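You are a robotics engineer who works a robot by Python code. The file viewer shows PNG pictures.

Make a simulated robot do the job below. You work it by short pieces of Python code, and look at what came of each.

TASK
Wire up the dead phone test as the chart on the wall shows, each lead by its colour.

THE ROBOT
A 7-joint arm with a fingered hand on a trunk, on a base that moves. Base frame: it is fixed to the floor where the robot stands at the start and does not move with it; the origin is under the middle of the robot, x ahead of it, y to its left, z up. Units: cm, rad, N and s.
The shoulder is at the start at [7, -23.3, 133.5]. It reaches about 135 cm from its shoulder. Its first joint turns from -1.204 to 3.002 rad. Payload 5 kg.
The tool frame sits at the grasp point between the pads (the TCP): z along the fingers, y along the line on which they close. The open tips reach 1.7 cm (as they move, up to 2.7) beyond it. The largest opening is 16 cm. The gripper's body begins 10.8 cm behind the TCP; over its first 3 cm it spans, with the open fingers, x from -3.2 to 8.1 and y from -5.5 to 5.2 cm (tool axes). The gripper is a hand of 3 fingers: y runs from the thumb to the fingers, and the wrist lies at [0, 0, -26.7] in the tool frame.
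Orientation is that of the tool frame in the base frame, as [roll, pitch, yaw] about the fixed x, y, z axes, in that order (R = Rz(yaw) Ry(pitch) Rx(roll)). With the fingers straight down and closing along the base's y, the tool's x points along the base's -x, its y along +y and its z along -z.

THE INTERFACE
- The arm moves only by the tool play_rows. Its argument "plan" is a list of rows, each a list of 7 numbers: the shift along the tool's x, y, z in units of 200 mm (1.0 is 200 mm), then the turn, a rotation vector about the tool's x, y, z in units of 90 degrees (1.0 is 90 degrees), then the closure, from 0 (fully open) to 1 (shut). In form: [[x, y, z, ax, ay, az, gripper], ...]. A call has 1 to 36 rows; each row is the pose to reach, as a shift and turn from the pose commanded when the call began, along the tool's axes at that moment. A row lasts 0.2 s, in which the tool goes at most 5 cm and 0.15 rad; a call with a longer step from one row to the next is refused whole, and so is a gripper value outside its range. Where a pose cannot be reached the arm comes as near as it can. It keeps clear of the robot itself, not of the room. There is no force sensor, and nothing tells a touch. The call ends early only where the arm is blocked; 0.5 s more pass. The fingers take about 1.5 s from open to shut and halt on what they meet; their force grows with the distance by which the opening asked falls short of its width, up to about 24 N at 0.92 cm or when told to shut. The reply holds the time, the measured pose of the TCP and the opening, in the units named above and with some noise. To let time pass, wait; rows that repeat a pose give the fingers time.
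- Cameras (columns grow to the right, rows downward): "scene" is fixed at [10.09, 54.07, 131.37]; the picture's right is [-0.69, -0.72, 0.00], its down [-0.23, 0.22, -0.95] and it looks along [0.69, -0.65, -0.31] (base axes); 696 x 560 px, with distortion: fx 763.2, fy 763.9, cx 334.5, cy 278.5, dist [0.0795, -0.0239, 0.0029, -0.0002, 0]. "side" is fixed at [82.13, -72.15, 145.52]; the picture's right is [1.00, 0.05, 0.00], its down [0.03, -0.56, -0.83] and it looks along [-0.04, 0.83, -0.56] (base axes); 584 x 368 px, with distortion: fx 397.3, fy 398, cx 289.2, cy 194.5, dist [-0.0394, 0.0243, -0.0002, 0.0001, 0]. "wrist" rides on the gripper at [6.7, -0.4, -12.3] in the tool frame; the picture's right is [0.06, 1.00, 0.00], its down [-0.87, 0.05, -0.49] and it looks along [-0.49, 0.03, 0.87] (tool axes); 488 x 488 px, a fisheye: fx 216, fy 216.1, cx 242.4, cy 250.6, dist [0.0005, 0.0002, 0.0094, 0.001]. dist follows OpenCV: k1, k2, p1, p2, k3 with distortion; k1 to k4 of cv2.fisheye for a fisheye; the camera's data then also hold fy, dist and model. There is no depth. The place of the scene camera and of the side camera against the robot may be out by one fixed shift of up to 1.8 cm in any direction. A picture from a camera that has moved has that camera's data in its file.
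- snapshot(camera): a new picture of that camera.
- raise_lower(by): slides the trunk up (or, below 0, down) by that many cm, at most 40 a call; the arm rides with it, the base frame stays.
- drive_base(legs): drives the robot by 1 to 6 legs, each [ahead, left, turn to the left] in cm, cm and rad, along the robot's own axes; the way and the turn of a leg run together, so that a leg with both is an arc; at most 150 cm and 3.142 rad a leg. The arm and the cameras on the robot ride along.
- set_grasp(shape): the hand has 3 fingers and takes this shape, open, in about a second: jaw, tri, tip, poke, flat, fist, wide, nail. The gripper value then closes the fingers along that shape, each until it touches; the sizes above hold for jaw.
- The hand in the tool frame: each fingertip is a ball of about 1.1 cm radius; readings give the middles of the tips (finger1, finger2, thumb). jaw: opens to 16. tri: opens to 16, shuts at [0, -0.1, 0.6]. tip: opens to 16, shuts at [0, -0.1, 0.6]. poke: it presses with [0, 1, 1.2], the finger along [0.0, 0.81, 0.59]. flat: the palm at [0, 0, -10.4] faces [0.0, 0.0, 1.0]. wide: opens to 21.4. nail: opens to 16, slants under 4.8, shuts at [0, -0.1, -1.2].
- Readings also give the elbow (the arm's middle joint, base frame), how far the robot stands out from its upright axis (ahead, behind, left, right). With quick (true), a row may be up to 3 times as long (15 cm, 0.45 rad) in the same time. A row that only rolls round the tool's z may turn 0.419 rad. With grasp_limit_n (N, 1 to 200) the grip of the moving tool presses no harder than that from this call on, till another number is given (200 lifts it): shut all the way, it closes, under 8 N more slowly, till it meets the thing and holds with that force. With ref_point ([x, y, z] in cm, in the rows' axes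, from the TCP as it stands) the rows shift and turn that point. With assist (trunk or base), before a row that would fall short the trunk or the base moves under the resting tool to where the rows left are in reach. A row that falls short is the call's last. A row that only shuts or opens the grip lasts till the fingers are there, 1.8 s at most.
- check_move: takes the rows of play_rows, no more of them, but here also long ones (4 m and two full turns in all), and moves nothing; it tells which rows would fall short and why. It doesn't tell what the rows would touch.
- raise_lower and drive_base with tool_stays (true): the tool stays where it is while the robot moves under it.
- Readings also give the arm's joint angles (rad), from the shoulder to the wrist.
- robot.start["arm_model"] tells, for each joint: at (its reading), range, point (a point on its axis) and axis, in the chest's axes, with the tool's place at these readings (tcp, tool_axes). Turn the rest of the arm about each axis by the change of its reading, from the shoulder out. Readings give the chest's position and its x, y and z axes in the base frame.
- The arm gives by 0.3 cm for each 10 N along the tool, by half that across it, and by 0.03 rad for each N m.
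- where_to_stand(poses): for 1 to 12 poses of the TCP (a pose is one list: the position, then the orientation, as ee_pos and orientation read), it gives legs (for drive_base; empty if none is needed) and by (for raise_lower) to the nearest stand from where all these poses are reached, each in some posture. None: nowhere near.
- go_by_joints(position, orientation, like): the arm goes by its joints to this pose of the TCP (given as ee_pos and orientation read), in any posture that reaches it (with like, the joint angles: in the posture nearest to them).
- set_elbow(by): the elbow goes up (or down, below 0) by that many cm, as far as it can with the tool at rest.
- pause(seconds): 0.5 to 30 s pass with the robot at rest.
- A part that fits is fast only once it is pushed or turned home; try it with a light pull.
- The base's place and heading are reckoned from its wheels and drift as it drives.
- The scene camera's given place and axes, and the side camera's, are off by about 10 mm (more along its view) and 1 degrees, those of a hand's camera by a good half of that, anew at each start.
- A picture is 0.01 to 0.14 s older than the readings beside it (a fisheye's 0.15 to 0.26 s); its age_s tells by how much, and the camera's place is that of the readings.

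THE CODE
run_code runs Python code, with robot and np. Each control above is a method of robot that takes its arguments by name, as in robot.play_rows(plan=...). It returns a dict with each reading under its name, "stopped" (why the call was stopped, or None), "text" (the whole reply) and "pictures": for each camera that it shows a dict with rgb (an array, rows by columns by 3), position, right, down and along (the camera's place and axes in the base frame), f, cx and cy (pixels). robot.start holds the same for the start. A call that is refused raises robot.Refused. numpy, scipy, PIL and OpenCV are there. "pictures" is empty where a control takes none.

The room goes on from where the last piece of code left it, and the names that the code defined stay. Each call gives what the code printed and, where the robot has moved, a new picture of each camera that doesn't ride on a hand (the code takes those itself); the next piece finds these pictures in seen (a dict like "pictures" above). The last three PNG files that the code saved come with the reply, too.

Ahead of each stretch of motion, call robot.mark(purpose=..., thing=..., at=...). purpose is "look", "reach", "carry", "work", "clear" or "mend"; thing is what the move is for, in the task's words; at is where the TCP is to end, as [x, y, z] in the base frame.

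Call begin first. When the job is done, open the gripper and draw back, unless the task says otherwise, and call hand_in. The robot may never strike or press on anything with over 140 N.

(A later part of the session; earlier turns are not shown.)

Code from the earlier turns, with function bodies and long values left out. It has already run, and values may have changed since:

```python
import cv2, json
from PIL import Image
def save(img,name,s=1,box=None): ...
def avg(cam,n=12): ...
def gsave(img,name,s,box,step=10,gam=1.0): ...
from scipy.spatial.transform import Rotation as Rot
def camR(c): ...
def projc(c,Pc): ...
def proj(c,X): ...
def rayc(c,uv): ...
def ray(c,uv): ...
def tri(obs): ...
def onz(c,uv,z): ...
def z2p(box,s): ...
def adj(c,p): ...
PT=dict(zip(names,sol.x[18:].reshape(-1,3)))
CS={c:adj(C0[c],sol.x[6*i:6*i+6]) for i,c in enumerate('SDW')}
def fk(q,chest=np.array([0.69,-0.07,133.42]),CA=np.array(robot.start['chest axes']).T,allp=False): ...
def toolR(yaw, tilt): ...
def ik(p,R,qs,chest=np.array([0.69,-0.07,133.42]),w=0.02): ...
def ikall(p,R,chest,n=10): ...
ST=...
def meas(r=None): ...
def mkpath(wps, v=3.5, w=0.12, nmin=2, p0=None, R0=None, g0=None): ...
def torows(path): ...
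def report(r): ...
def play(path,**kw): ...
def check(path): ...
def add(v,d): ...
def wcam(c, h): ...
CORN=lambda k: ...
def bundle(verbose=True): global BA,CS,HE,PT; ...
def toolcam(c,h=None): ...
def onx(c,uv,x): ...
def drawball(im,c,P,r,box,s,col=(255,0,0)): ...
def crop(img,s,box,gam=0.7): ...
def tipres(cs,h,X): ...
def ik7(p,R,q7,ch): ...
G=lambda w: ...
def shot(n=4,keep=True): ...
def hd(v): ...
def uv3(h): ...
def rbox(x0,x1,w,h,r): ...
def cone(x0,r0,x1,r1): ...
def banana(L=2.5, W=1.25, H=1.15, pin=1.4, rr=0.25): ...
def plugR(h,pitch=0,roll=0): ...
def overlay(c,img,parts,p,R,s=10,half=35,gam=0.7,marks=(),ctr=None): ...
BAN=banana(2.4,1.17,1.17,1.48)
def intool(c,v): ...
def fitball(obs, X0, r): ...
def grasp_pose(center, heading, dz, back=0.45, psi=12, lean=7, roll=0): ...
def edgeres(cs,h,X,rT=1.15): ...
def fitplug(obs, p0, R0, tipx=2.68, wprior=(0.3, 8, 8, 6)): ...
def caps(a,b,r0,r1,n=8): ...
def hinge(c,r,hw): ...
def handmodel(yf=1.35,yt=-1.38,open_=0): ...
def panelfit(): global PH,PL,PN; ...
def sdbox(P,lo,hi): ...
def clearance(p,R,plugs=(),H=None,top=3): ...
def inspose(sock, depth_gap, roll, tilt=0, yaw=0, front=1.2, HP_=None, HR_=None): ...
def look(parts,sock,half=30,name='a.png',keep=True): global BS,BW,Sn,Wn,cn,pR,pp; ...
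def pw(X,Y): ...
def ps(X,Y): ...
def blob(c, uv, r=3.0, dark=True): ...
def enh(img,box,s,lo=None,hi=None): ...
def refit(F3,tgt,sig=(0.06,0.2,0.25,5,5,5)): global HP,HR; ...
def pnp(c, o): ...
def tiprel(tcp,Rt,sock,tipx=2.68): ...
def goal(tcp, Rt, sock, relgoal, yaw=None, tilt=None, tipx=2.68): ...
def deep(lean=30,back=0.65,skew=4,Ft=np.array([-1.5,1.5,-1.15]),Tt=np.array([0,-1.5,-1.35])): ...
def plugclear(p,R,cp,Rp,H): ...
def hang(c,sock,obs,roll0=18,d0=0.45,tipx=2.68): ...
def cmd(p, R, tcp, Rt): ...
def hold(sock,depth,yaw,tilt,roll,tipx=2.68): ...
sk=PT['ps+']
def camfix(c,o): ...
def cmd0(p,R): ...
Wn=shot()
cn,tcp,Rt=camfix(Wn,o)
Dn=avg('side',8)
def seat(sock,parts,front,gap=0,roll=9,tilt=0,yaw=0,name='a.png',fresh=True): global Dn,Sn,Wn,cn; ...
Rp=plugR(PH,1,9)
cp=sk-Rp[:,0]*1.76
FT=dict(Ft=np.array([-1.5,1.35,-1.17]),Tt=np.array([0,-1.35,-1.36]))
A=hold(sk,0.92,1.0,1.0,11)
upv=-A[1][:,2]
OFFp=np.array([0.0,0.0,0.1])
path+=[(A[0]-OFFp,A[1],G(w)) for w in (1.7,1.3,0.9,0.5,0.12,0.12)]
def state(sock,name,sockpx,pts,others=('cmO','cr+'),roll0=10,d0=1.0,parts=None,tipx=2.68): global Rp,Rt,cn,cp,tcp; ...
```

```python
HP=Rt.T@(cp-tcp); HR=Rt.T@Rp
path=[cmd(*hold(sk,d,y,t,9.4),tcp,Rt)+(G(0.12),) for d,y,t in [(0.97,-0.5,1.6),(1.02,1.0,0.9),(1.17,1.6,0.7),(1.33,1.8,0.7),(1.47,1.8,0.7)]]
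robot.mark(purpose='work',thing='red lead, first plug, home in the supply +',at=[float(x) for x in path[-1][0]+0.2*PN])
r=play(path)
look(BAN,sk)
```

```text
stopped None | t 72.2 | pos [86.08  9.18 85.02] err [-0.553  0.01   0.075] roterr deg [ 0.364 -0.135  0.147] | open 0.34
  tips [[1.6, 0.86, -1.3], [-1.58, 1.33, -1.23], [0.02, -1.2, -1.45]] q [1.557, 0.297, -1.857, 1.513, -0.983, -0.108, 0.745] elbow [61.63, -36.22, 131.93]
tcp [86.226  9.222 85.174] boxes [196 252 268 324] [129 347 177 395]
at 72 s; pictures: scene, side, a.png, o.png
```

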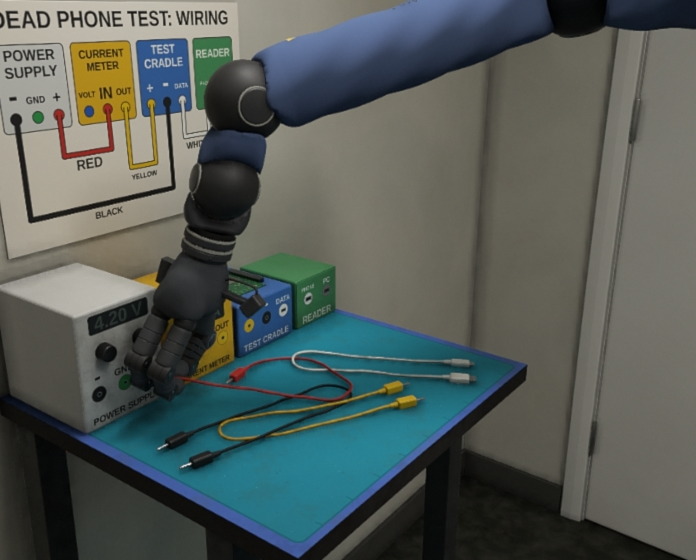

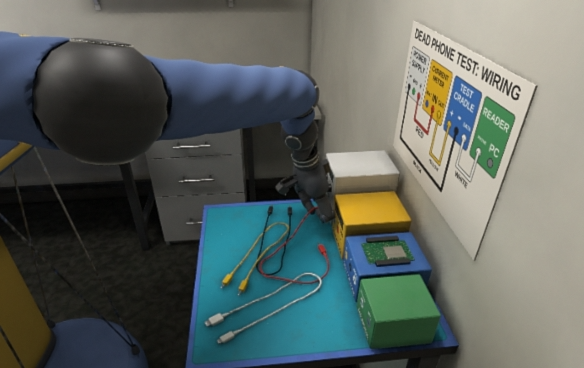

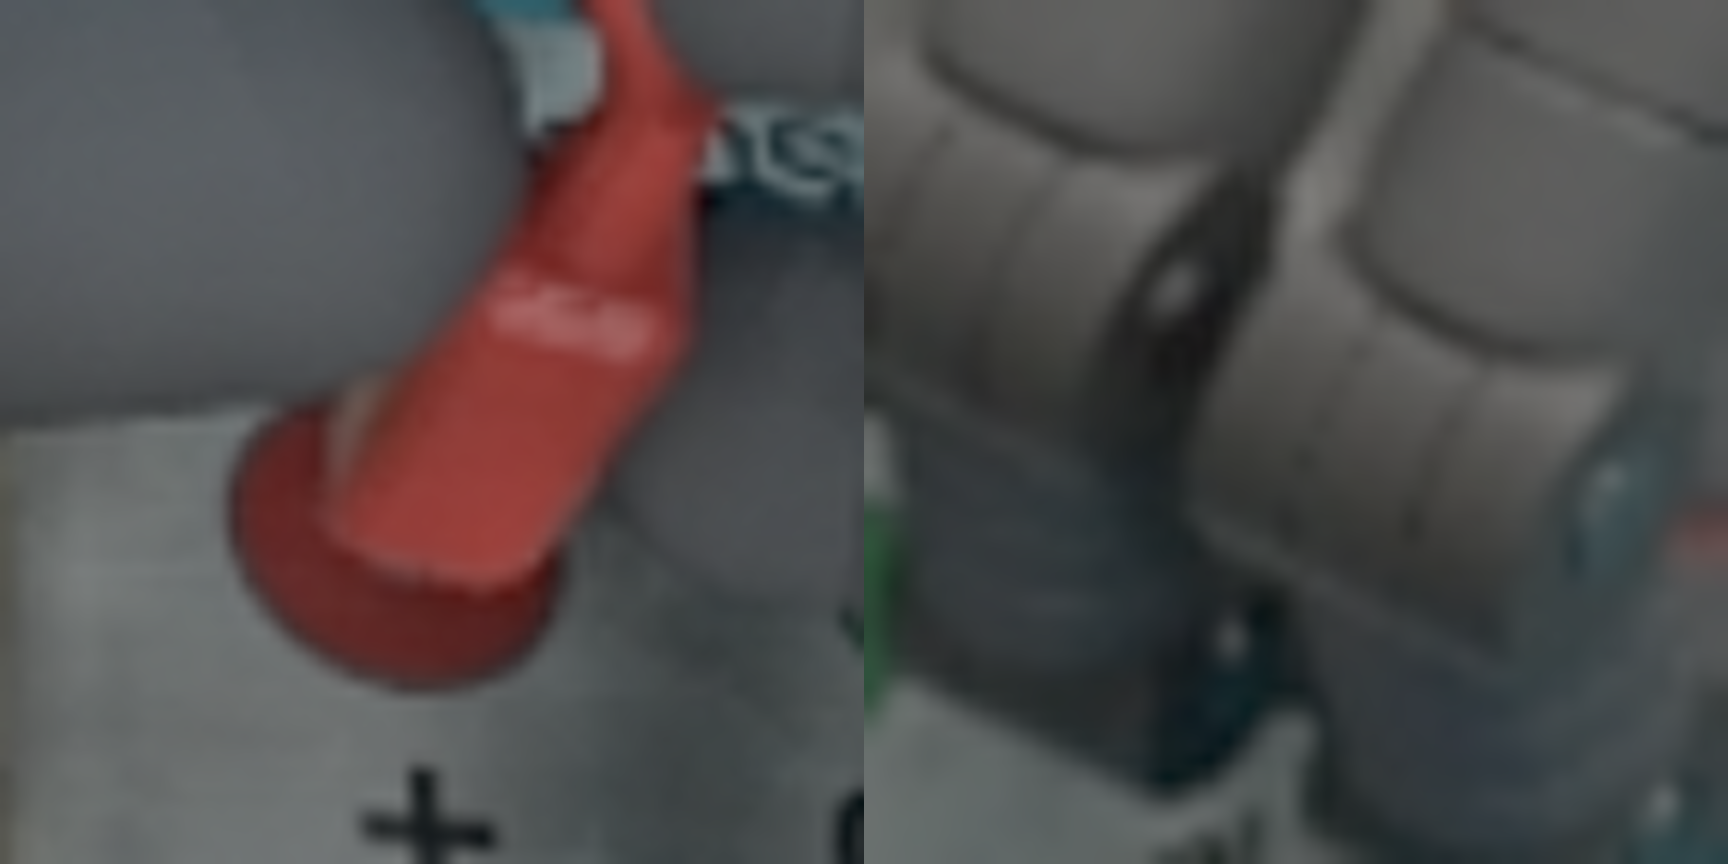

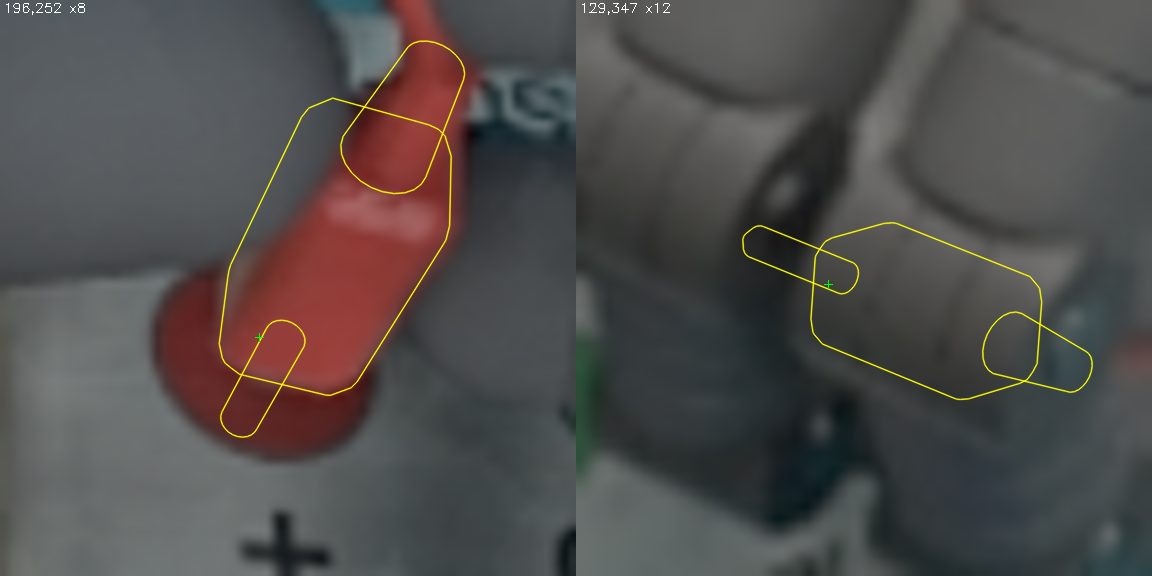

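```python
state(sk,'ps+',pw(400,540),[([-1.2,0,0],pw(610,222)),([1.1,0,0.55],pw(433,572)),([-1.15,0,0.53],pw(575,318)),([-1.1,0.5,0.5],pw(685,338))])
```

```text
shift [ 0.045 -0.065 -0.214] res [-1.6 -6.6  1.3  7.8  0.3 -0.9]
depth,yaw,tilt,roll [0.992 0.304 0.28  9.857] [-2.5  0.  -1.2 -1.5  2.8 -0.8 -0.3  1.4 -0.  -0. ]
tips in plug frame [array([-3.209, -0.107, -0.532]), array([-0.417,  1.354,  0.104]), array([-1.136, -1.559,  0.063])] [(0.11, 'Tprox', 'cm'), (0.4, 'Tmid', 'cm')]
at 72 s; pictures: a.png
```

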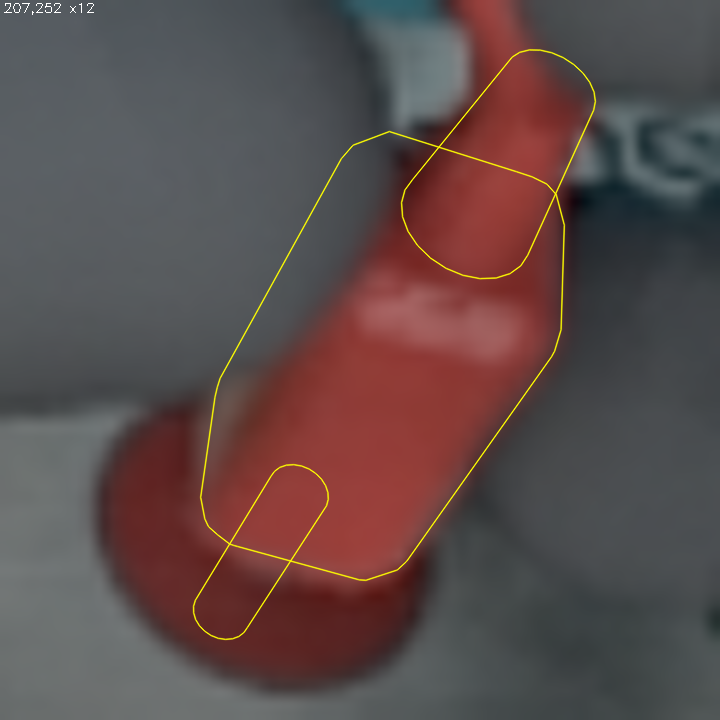

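```python
p0,R0=ST['p'].copy(),ST['R'].copy(); Wprev=Wn
robot.mark(purpose='work',thing='red lead, first plug, home in the supply +',at=[float(x) for x in p0+0.3*PN])
r=play([(p0+d*PN-0.25*d*PL,R0,1.0) for d in (0.0,0.12,0.24,0.33,0.33)],grasp_limit_n=24)
look(BAN,sk)
```

```text
stopped None | t 73.6 | pos [86.54  9.28 85.04] err [-0.431  0.142  0.095] roterr deg [ 0.364 -0.135  0.147] | open 0.26
  tips [[1.6, 0.86, -1.3], [-1.5, 1.42, -1.24], [0.06, -1.11, -1.54]] q [1.557, 0.293, -1.857, 1.503, -0.981, -0.106, 0.738] elbow [61.49, -36.28, 131.74]
tcp [86.568  9.098 84.893] boxes [198 253 270 325] [129 347 177 395]
at 74 s; pictures: scene, side, a.png, o.png
```

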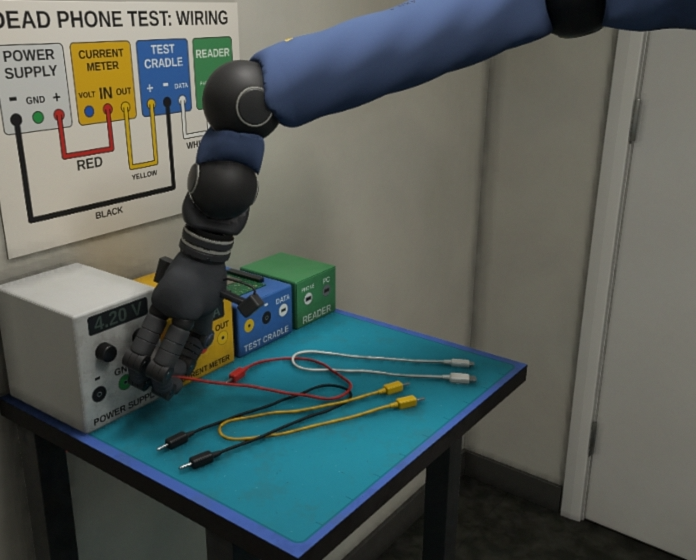

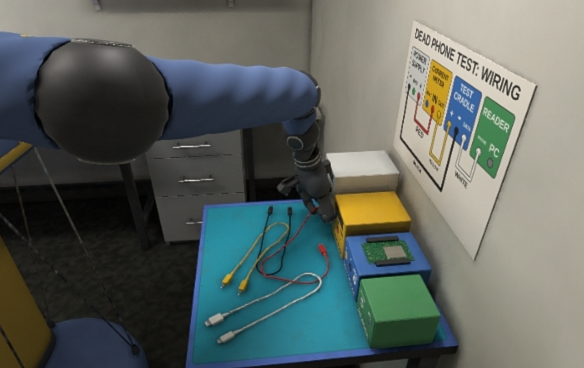

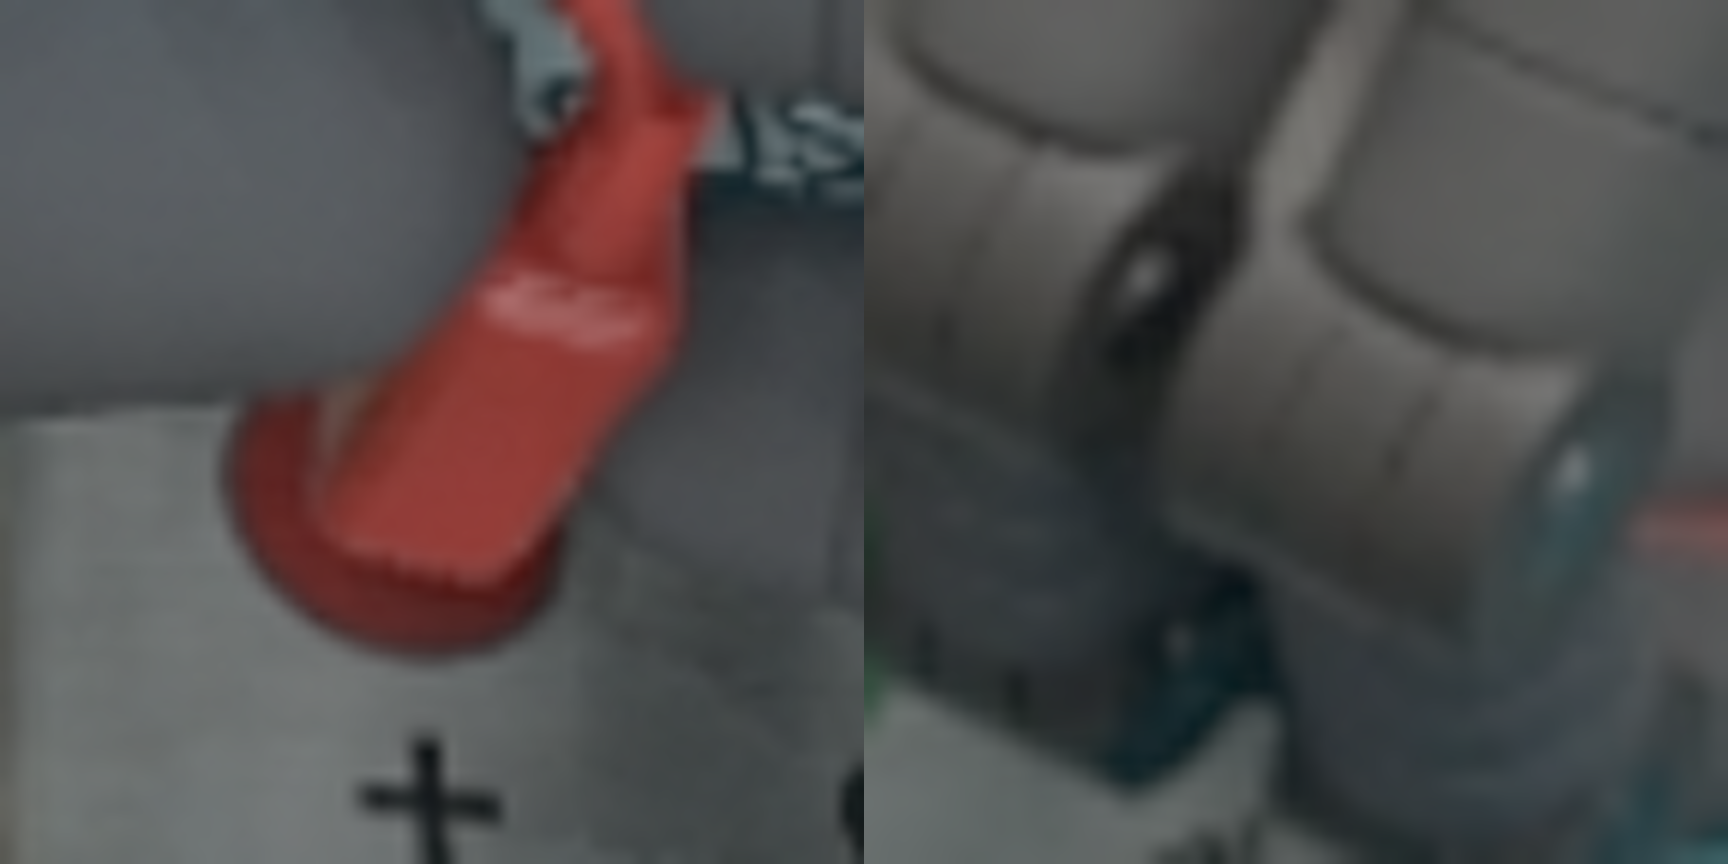

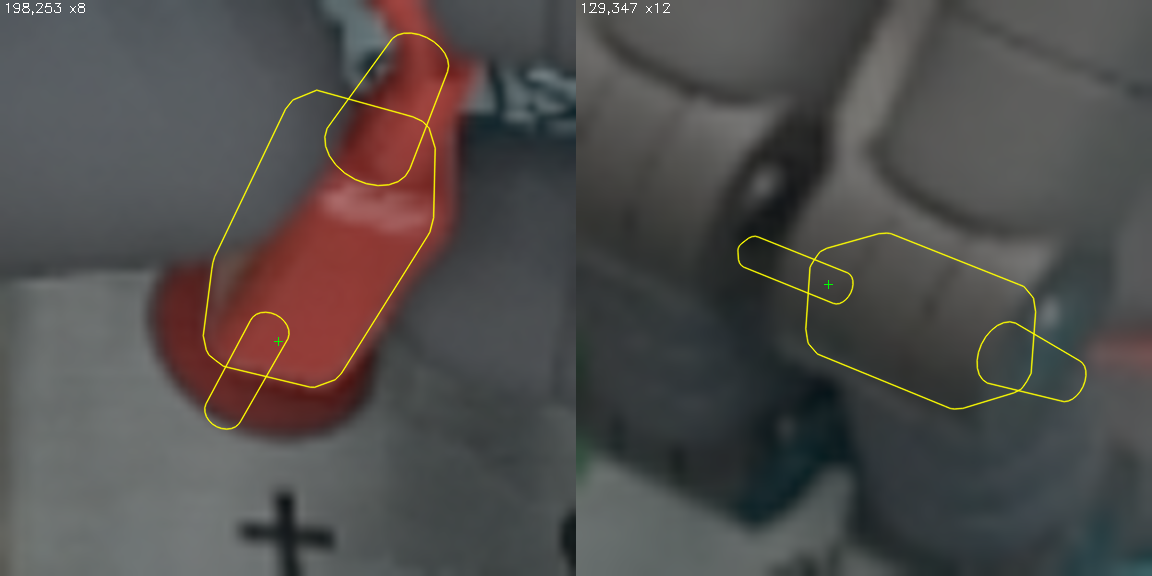

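```python
state(sk,'ps+',pw(396,505),[([-1.2,0,0],pw(605,215)),([1.1,0,0.55],pw(422,565)),([-1.15,0,0.53],pw(570,310)),([-1.1,0.5,0.5],pw(678,332))],others=('cmO',),d0=1.3)
print(clearance(tcp,Rt,H=handmodel(1.42,-1.1),top=4))
```

```text
shift [-0.032  0.101  0.037] res [-0.   0.1  0.3 -0. ]
depth,yaw,tilt,roll [ 1.225 -0.973  0.02   8.875] [-2.9 -0.  -1.9 -1.9  2.9 -0.5  0.   1.1 -0.3 -0.1]
tips in plug frame [array([-3.169, -0.203, -0.57 ]), array([-0.51 ,  1.35 ,  0.094]), array([-1.159, -1.565,  0.071])] [(-0.12, 'Tprox', 'cm'), (0.15, 'Tmid', 'cm')]
[(-0.12, 'Tprox', 'cm'), (0.15, 'Tmid', 'cm'), (0.56, 'Tdist', 'cm'), (0.82, 'Fdist', 'ps')]
at 74 s; pictures: a.png
```

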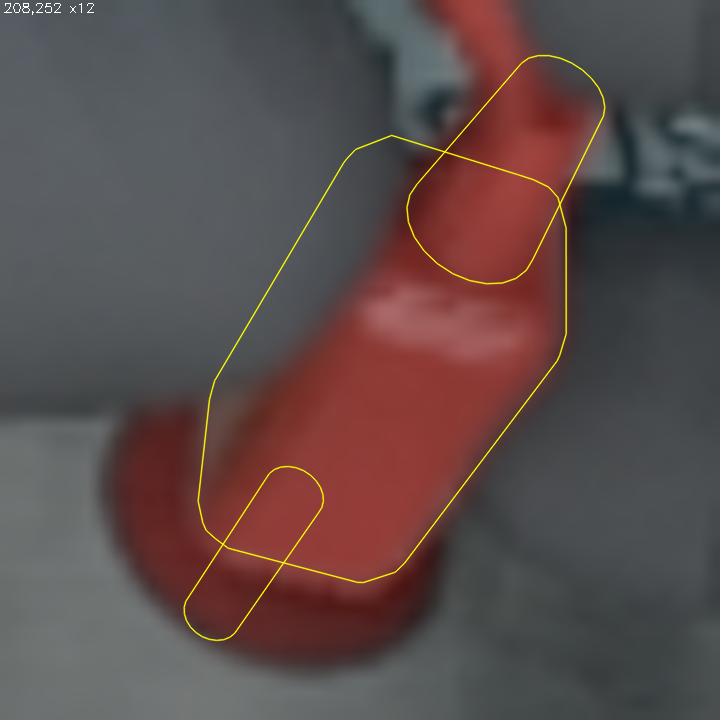

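```python
p0,R0=ST['p'].copy(),ST['R'].copy()
piv_w=p0+R0@np.array([-0.75,0,-1.3]); dR=Rot.from_rotvec(-np.radians(2.0)*PL).as_matrix()
R1=dR@R0; p1=piv_w-R1@np.array([-0.75,0,-1.3])
robot.mark(purpose='work',thing='red lead, first plug, home in the supply +',at=[float(x) for x in p1+0.4*PN])
r=play([(p1+d*PN-0.12*d*PL,R1,1.0) for d in (0.12,0.26,0.38,0.42)])
look(BAN,sk)
```

```text
stopped None | t 74.4 | pos [86.74  9.28 85.02] err [-0.704  0.12   0.087] roterr deg [ 0.169 -0.322  0.297] | open 0.26
  tips [[1.47, 0.8, -1.43], [-1.5, 1.42, -1.24], [0.06, -1.11, -1.54]] q [1.555, 0.3, -1.862, 1.522, -0.96, -0.148, 0.737] elbow [61.46, -36.68, 131.81]
tcp [86.81   9.225 84.924] boxes [198 251 270 323] [128 347 176 395]
at 74 s; pictures: scene, side, a.png, o.png
```

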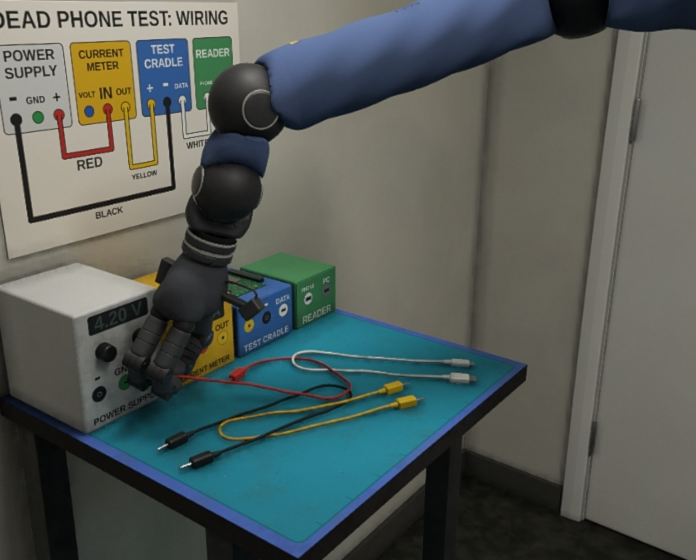

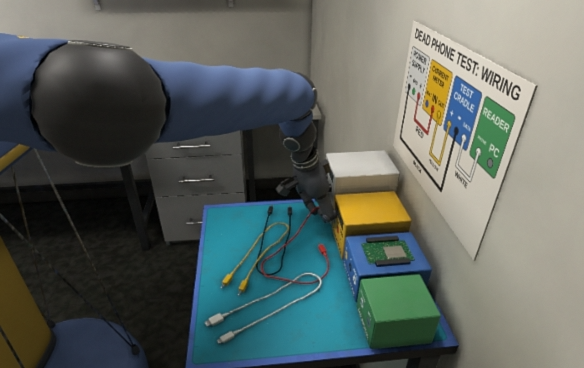

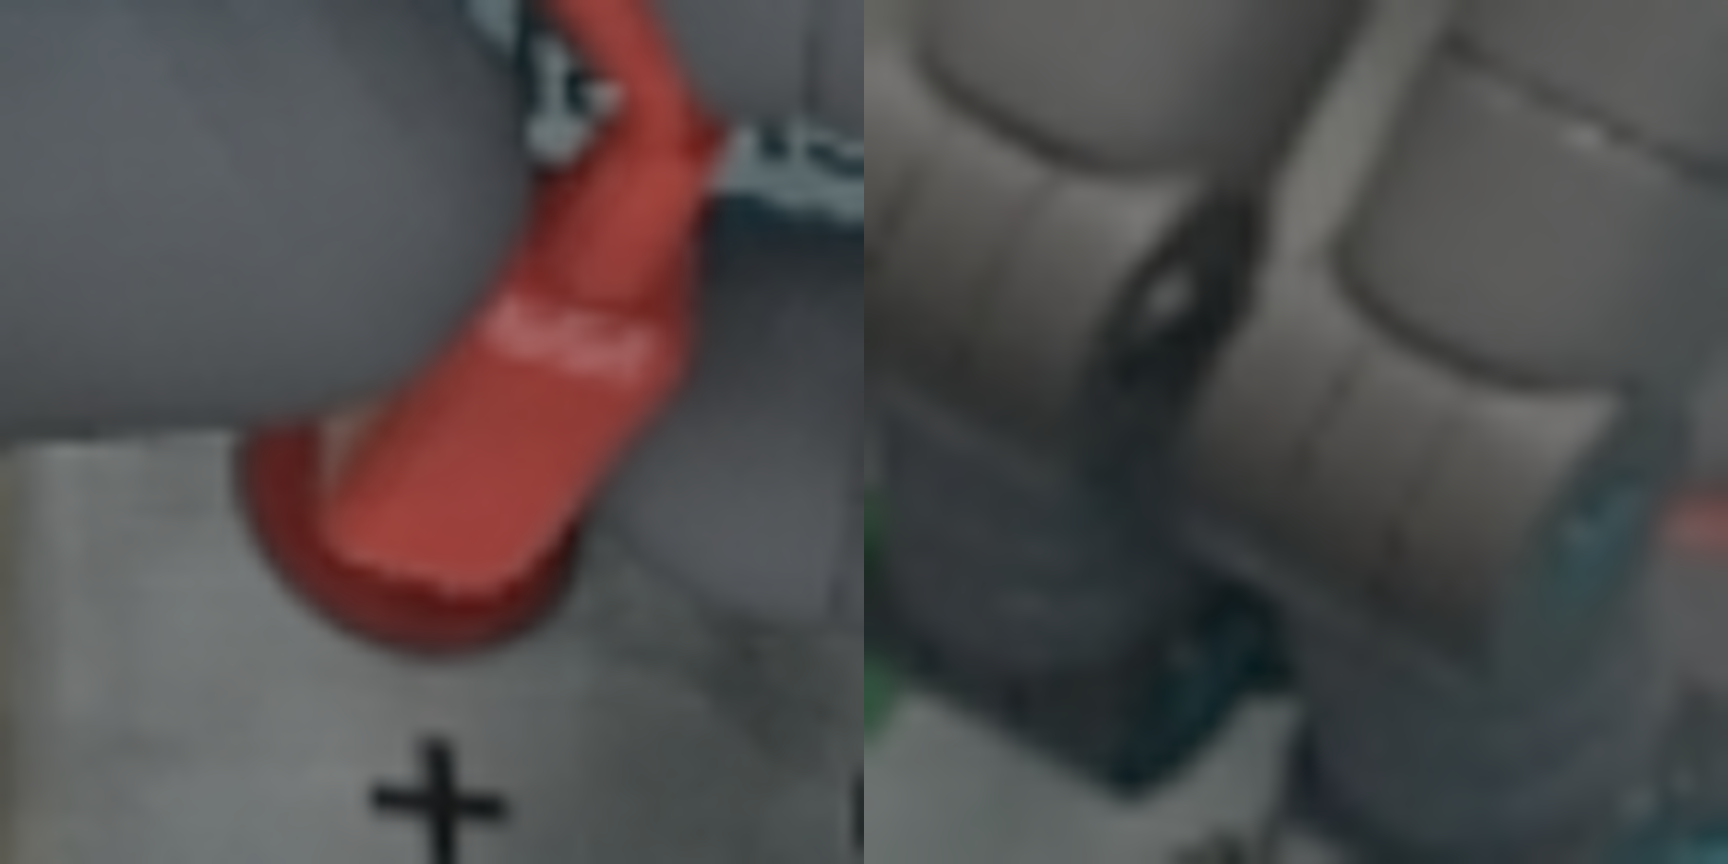

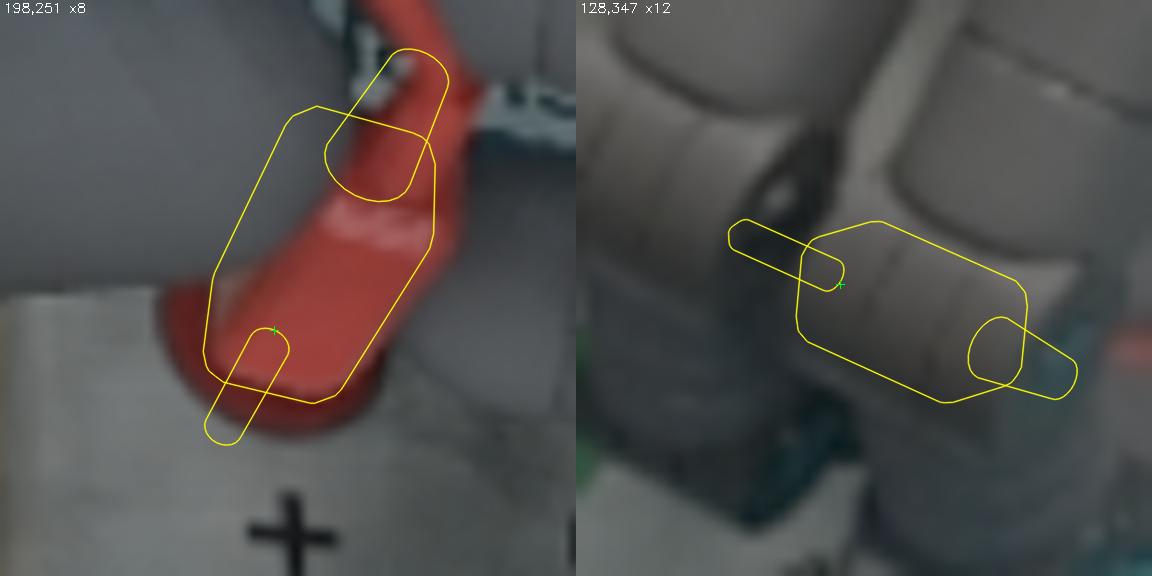

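```python
state(sk,'ps+',pw(408,500),[([-1.2,0,0],pw(605,245)),([1.1,0,0.55],pw(420,580)),([-1.15,0,0.53],pw(572,338)),([-1.1,0.5,0.5],pw(680,360))],others=('cmO',),d0=1.45)
p0,R0=ST['p'].copy(),ST['R'].copy(); pb=p0-0.65*PN+0.08*PL
robot.mark(purpose='work',thing='red lead, first plug: light pull',at=[float(x) for x in pb])
r=play([(p0-0.3*PN,R0,1.0),(pb,R0,1.0),(pb-0.07*PN,R0,1.0)],grasp_limit_n=12)
robot.mark(purpose='clear',thing='red lead, first plug',at=[82,5,93])
path=[(pb,R0,G(1.2)),(pb-0.05*PN,R0,G(2.2)),(pb-0.15*PN,R0,G(2.6))]
path+=mkpath([(pb-1.2*PN+np.array([0,0,2.5]),R0,G(2.6)),([82.5,5.5,92.5],toolR(PH+14,10),G(2.6))],v=2.2,p0=path[-1][0],R0=R0,g0=G(2.6))
r=play(path)
seat(sk,BAN,1.2)
```

```text
shift [-0.034  0.003 -0.015] res [-0.  -0.3  0.1  0.2]
depth,yaw,tilt,roll [ 1.416 -1.173  0.265  7.852] [-2.6 -0.6 -1.6 -1.6  2.8 -0.2 -0.2  1.1 -0.1 -0.1]
tips in plug frame [array([-3.049, -0.241, -0.488]), array([-0.528,  1.345,  0.123]), array([-1.153, -1.575,  0.037])] [(-0.2, 'Tprox', 'cm'), (-0.05, 'Tmid', 'cm')]
stopped None | t 75.3 | pos [86.64  9.24 85.13] err [-0.08   0.11   0.197] roterr deg [ 0.217 -0.299  0.086] | open 0.16
  tips [[1.47, 0.82, -1.21], [-1.54, 1.45, -1.1], [0.02, -1.15, -1.45]] q [1.555, 0.304, -1.859, 1.531, -0.965, -0.152, 0.744] elbow [62.02, -36.75, 131.61]
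stopped None | t 78.6 | pos [82.51  5.63 92.64] err [0.01 0.13 0.14] roterr deg [-0.029 -0.165 -0.172] | open 2.46
  tips [[1.44, 2.39, -1.16], [-1.55, 2.38, -1.2], [-0.05, -2.46, -1.25]] q [1.686, 0.279, -1.85, 1.609, -1.216, -0.047, 0.934] elbow [61.91, -35.13, 138.77]
at 79 s; pictures: scene, side, a.png
```

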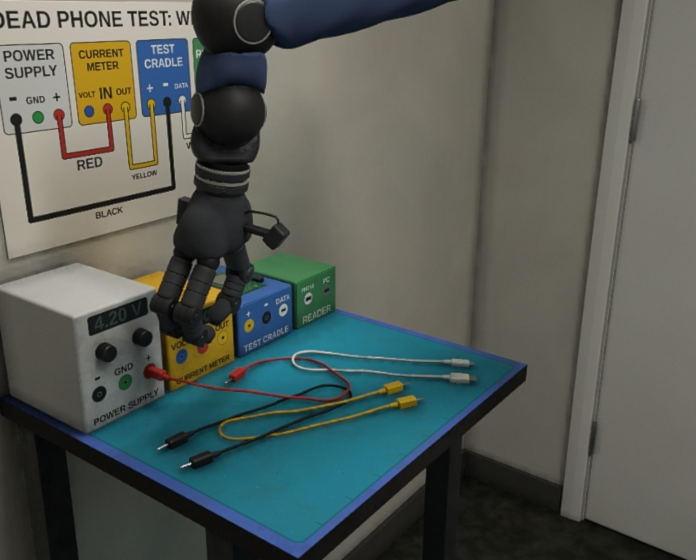

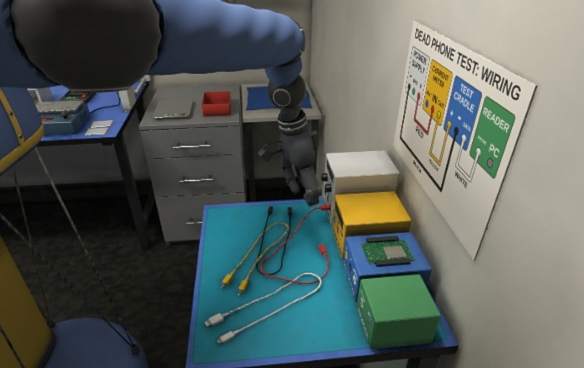

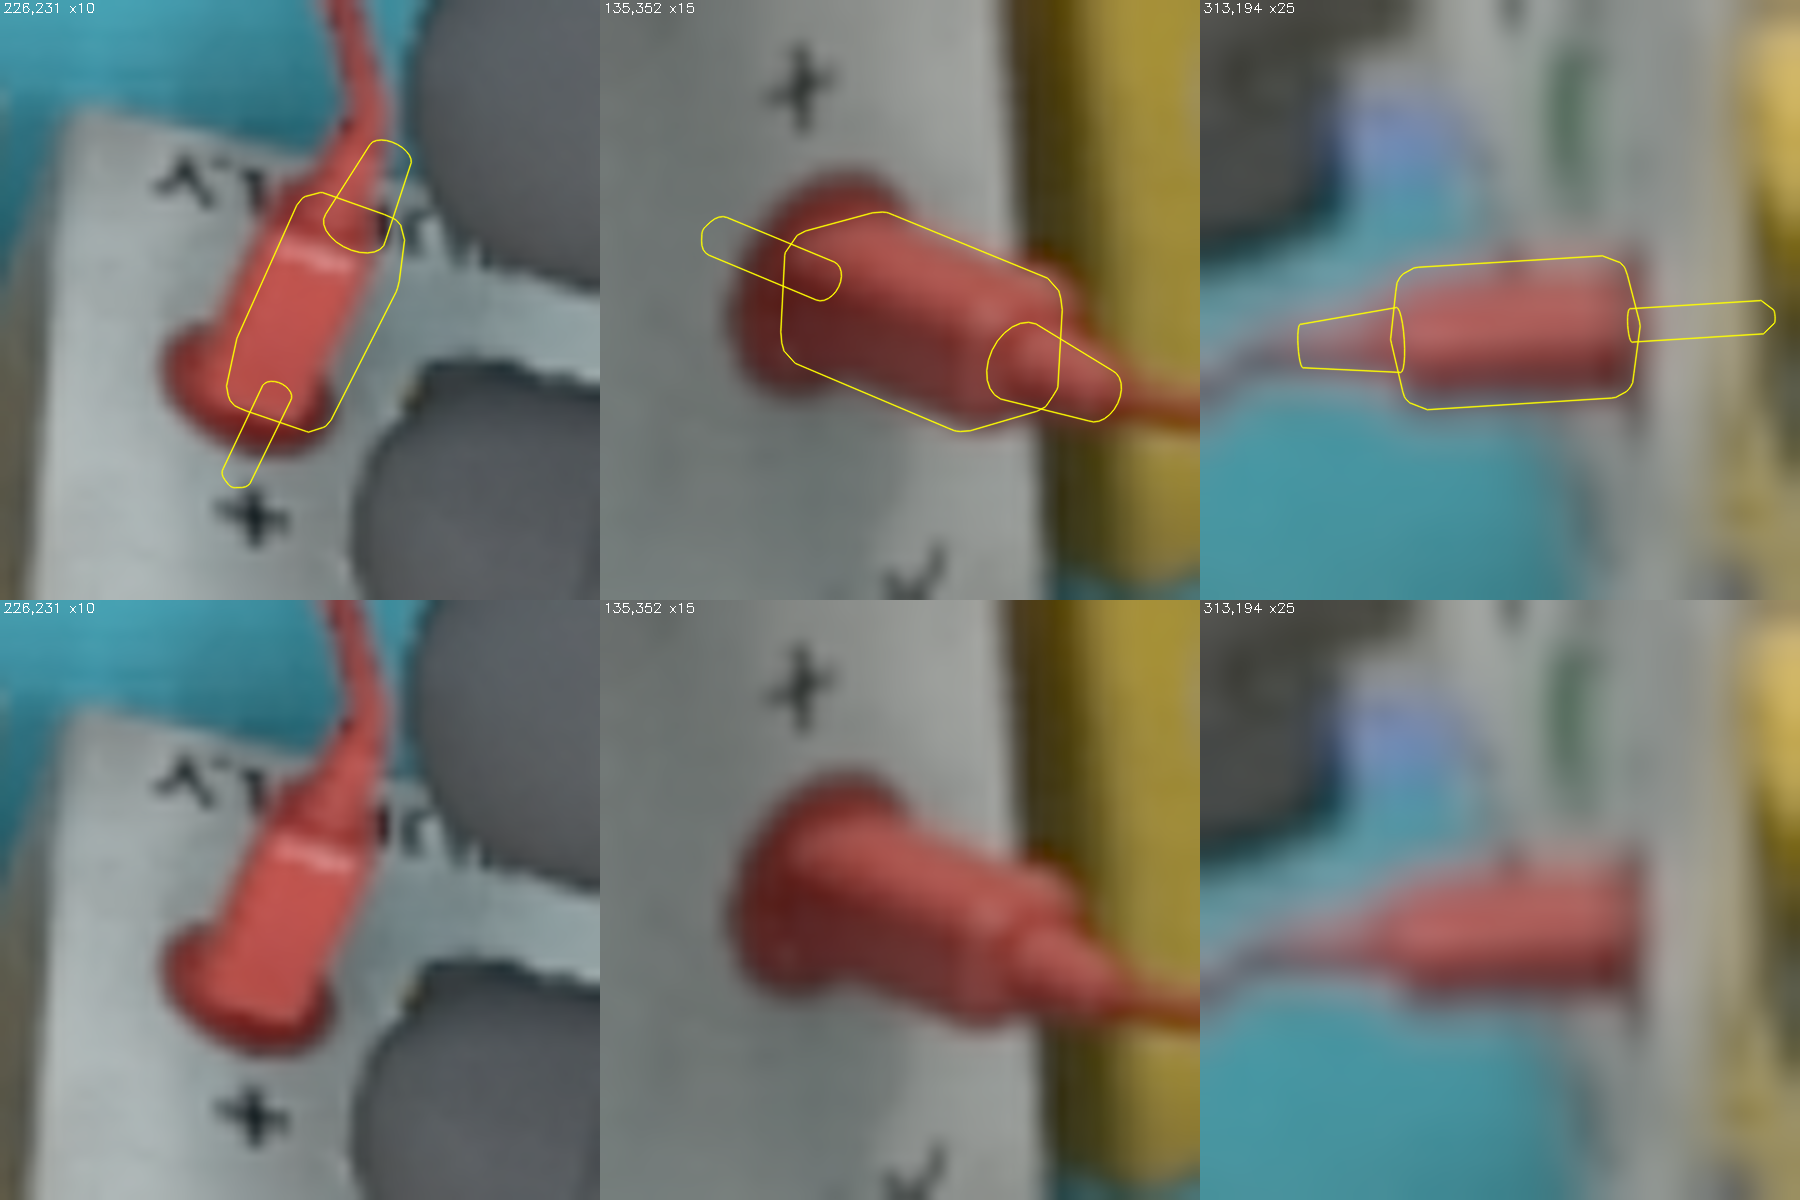

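```python
def topview(c,img,z=82.1,x0=52,x1=100,y0=-34,y1=22,s=20,gam=0.75):
    # x up the picture, y to the left
    ys=np.arange(y1,y0,-1/s); xs=np.arange(x1,x0,-1/s); Y,X=np.meshgrid(ys,xs)
    uv=proj(c,np.c_[X.ravel(),Y.ravel(),np.full(X.size,z)]).reshape(X.shape+(2,)).astype(np.float32)
    im=cv2.remap(img.astype(np.float32),uv[...,0],uv[...,1],cv2.INTER_CUBIC); im=(np.clip(im/255,0,1)**gam*255).astype(np.uint8).copy()
    for x in range(int(np.ceil(x0/5))*5,int(x1)+1,5):
        cv2.putText(im,str(x),(2,int((x1-x)*s)+4),0,0.45,(255,255,255),1)
        for y in range(int(np.ceil(y0/5))*5,int(y1)+1,5): cv2.drawMarker(im,(int((y1-y)*s),int((x1-x)*s)),(255,255,255),cv2.MARKER_CROSS,5,1)
    for y in range(int(np.ceil(y0/5))*5,int(y1)+1,5): cv2.putText(im,str(y),(int((y1-y)*s)-8,im.shape[0]-4),0,0.45,(255,255,255),1)
    return im
Image.fromarray(topview(CS['D'],Dn['f32'])).save('a.png'); Image.fromarray(topview(cn,Wn['f32'])).save('b.png')
HPd,HRd=deep(13,0.8,16,**FT)
for k,nb in [('cr-',['crD']),('cr+',['cr-']),('cmO',['cr+']),('cmI',['cmO','ps+']),('cmI',['ps+']),('cmO',['cmI']),('cr+',['cmO']),('cr-',['cr+','crD']),('cr+',['cmO','cr-']),('cmO',['cmI','cr+']),('ps-',['ps+'])]:
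    print(k,nb,[(roll,)+clearance(*inspose(PT[k],0,roll,HP_=HPd,HR_=HRd),plugs=nb,top=1)[0] for roll in (-35,-25,-15,0,15,25)])
```

```text
cr- ['crD'] [(-35, 0.38, 'Tmid', 'cr'), (-25, 0.22, 'Tdist', 'plug crD'), (-15, -0.27, 'Tdist', 'plug crD'), (0, -1.02, 'Tdist', 'plug crD'), (15, -1.11, 'Tmid', 'plug crD'), (25, -0.7, 'Tmid', 'plug crD')]
cr+ ['cr-'] [(-35, 0.39, 'Tmid', 'cr'), (-25, -0.02, 'Tdist', 'plug cr-'), (-15, -0.54, 'Tdist', 'plug cr-'), (0, -1.3, 'Tdist', 'plug cr-'), (15, -1.33, 'Tmid', 'plug cr-'), (25, -0.88, 'Tmid', 'plug cr-')]
cmO ['cr+'] [(-35, 0.4, 'Tmid', 'cr'), (-25, 0.4, 'Tmid', 'cr'), (-15, 0.14, 'Tmid', 'plug cr+'), (0, -0.75, 'Tmid', 'plug cr+'), (15, -1.4, 'Tmid', 'plug cr+'), (25, -1.47, 'Tmid', 'plug cr+')]
cmI ['cmO', 'ps+'] [(-35, -0.16, 'Fprox', 'relief ps+'), (-25, -0.05, 'Tdist', 'plug cmO'), (-15, -0.57, 'Tdist', 'plug cmO'), (0, -1.31, 'Tdist', 'plug cmO'), (15, -1.3, 'Tdist', 'plug cmO'), (25, -0.85, 'Tmid', 'plug cmO')]
cmI ['ps+'] [(-35, -0.16, 'Fprox', 'relief ps+'), (-25, 0.06, 'Fprox', 'plug ps+'), (-15, 0.28, 'Tprox', 'cm'), (0, 0.34, 'Tmid', 'cm'), (15, 0.28, 'Tprox', 'cr'), (25, 0.28, 'Tprox', 'cr')]
cmO ['cmI'] [(-35, -0.35, 'Fmid', 'plug cmI'), (-25, -0.93, 'Fmid', 'plug cmI'), (-15, -1.25, 'Fdist', 'plug cmI'), (0, -1.24, 'Fdist', 'plug cmI'), (15, -0.5, 'Fdist', 'plug cmI'), (25, -0.0, 'Fdist', 'plug cmI')]
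cr+ ['cmO'] [(-35, -0.62, 'Fmid', 'relief cmO'), (-25, -1.3, 'Fmid', 'relief cmO'), (-15, -1.02, 'Fmid', 'relief cmO'), (0, -0.57, 'Fmid', 'plug cmO'), (15, 0.2, 'Fmid', 'plug cmO'), (25, 0.33, 'Tprox', 'cr')]
cr- ['cr+', 'crD'] [(-35, -0.37, 'Fmid', 'plug cr+'), (-25, -0.94, 'Fmid', 'plug cr+'), (-15, -1.28, 'Fmid', 'plug cr+'), (0, -1.22, 'Fdist', 'plug cr+'), (15, -1.11, 'Tmid', 'plug crD'), (25, -0.7, 'Tmid', 'plug crD')]
cr+ ['cmO', 'cr-'] [(-35, -0.62, 'Fmid', 'relief cmO'), (-25, -1.3, 'Fmid', 'relief cmO'), (-15, -1.02, 'Fmid', 'relief cmO'), (0, -1.3, 'Tdist', 'plug cr-'), (15, -1.33, 'Tmid', 'plug cr-'), (25, -0.88, 'Tmid', 'plug cr-')]
cmO ['cmI', 'cr+'] [(-35, -0.35, 'Fmid', 'plug cmI'), (-25, -0.93, 'Fmid', 'plug cmI'), (-15, -1.25, 'Fdist', 'plug cmI'), (0, -1.24, 'Fdist', 'plug cmI'), (15, -1.4, 'Tmid', 'plug cr+'), (25, -1.47, 'Tmid', 'plug cr+')]
ps- ['ps+'] [(-35, -0.17, 'Tmid', 'knL'), (-25, 0.29, 'Tprox', 'ps'), (-15, -0.45, 'Tprox', 'knR'), (0, -0.45, 'Tprox', 'knR'), (15, -0.18, 'Tmid', 'plug ps+'), (25, -1.07, 'Tmid', 'plug ps+')]
at 79 s; pictures: a.png, b.png
```

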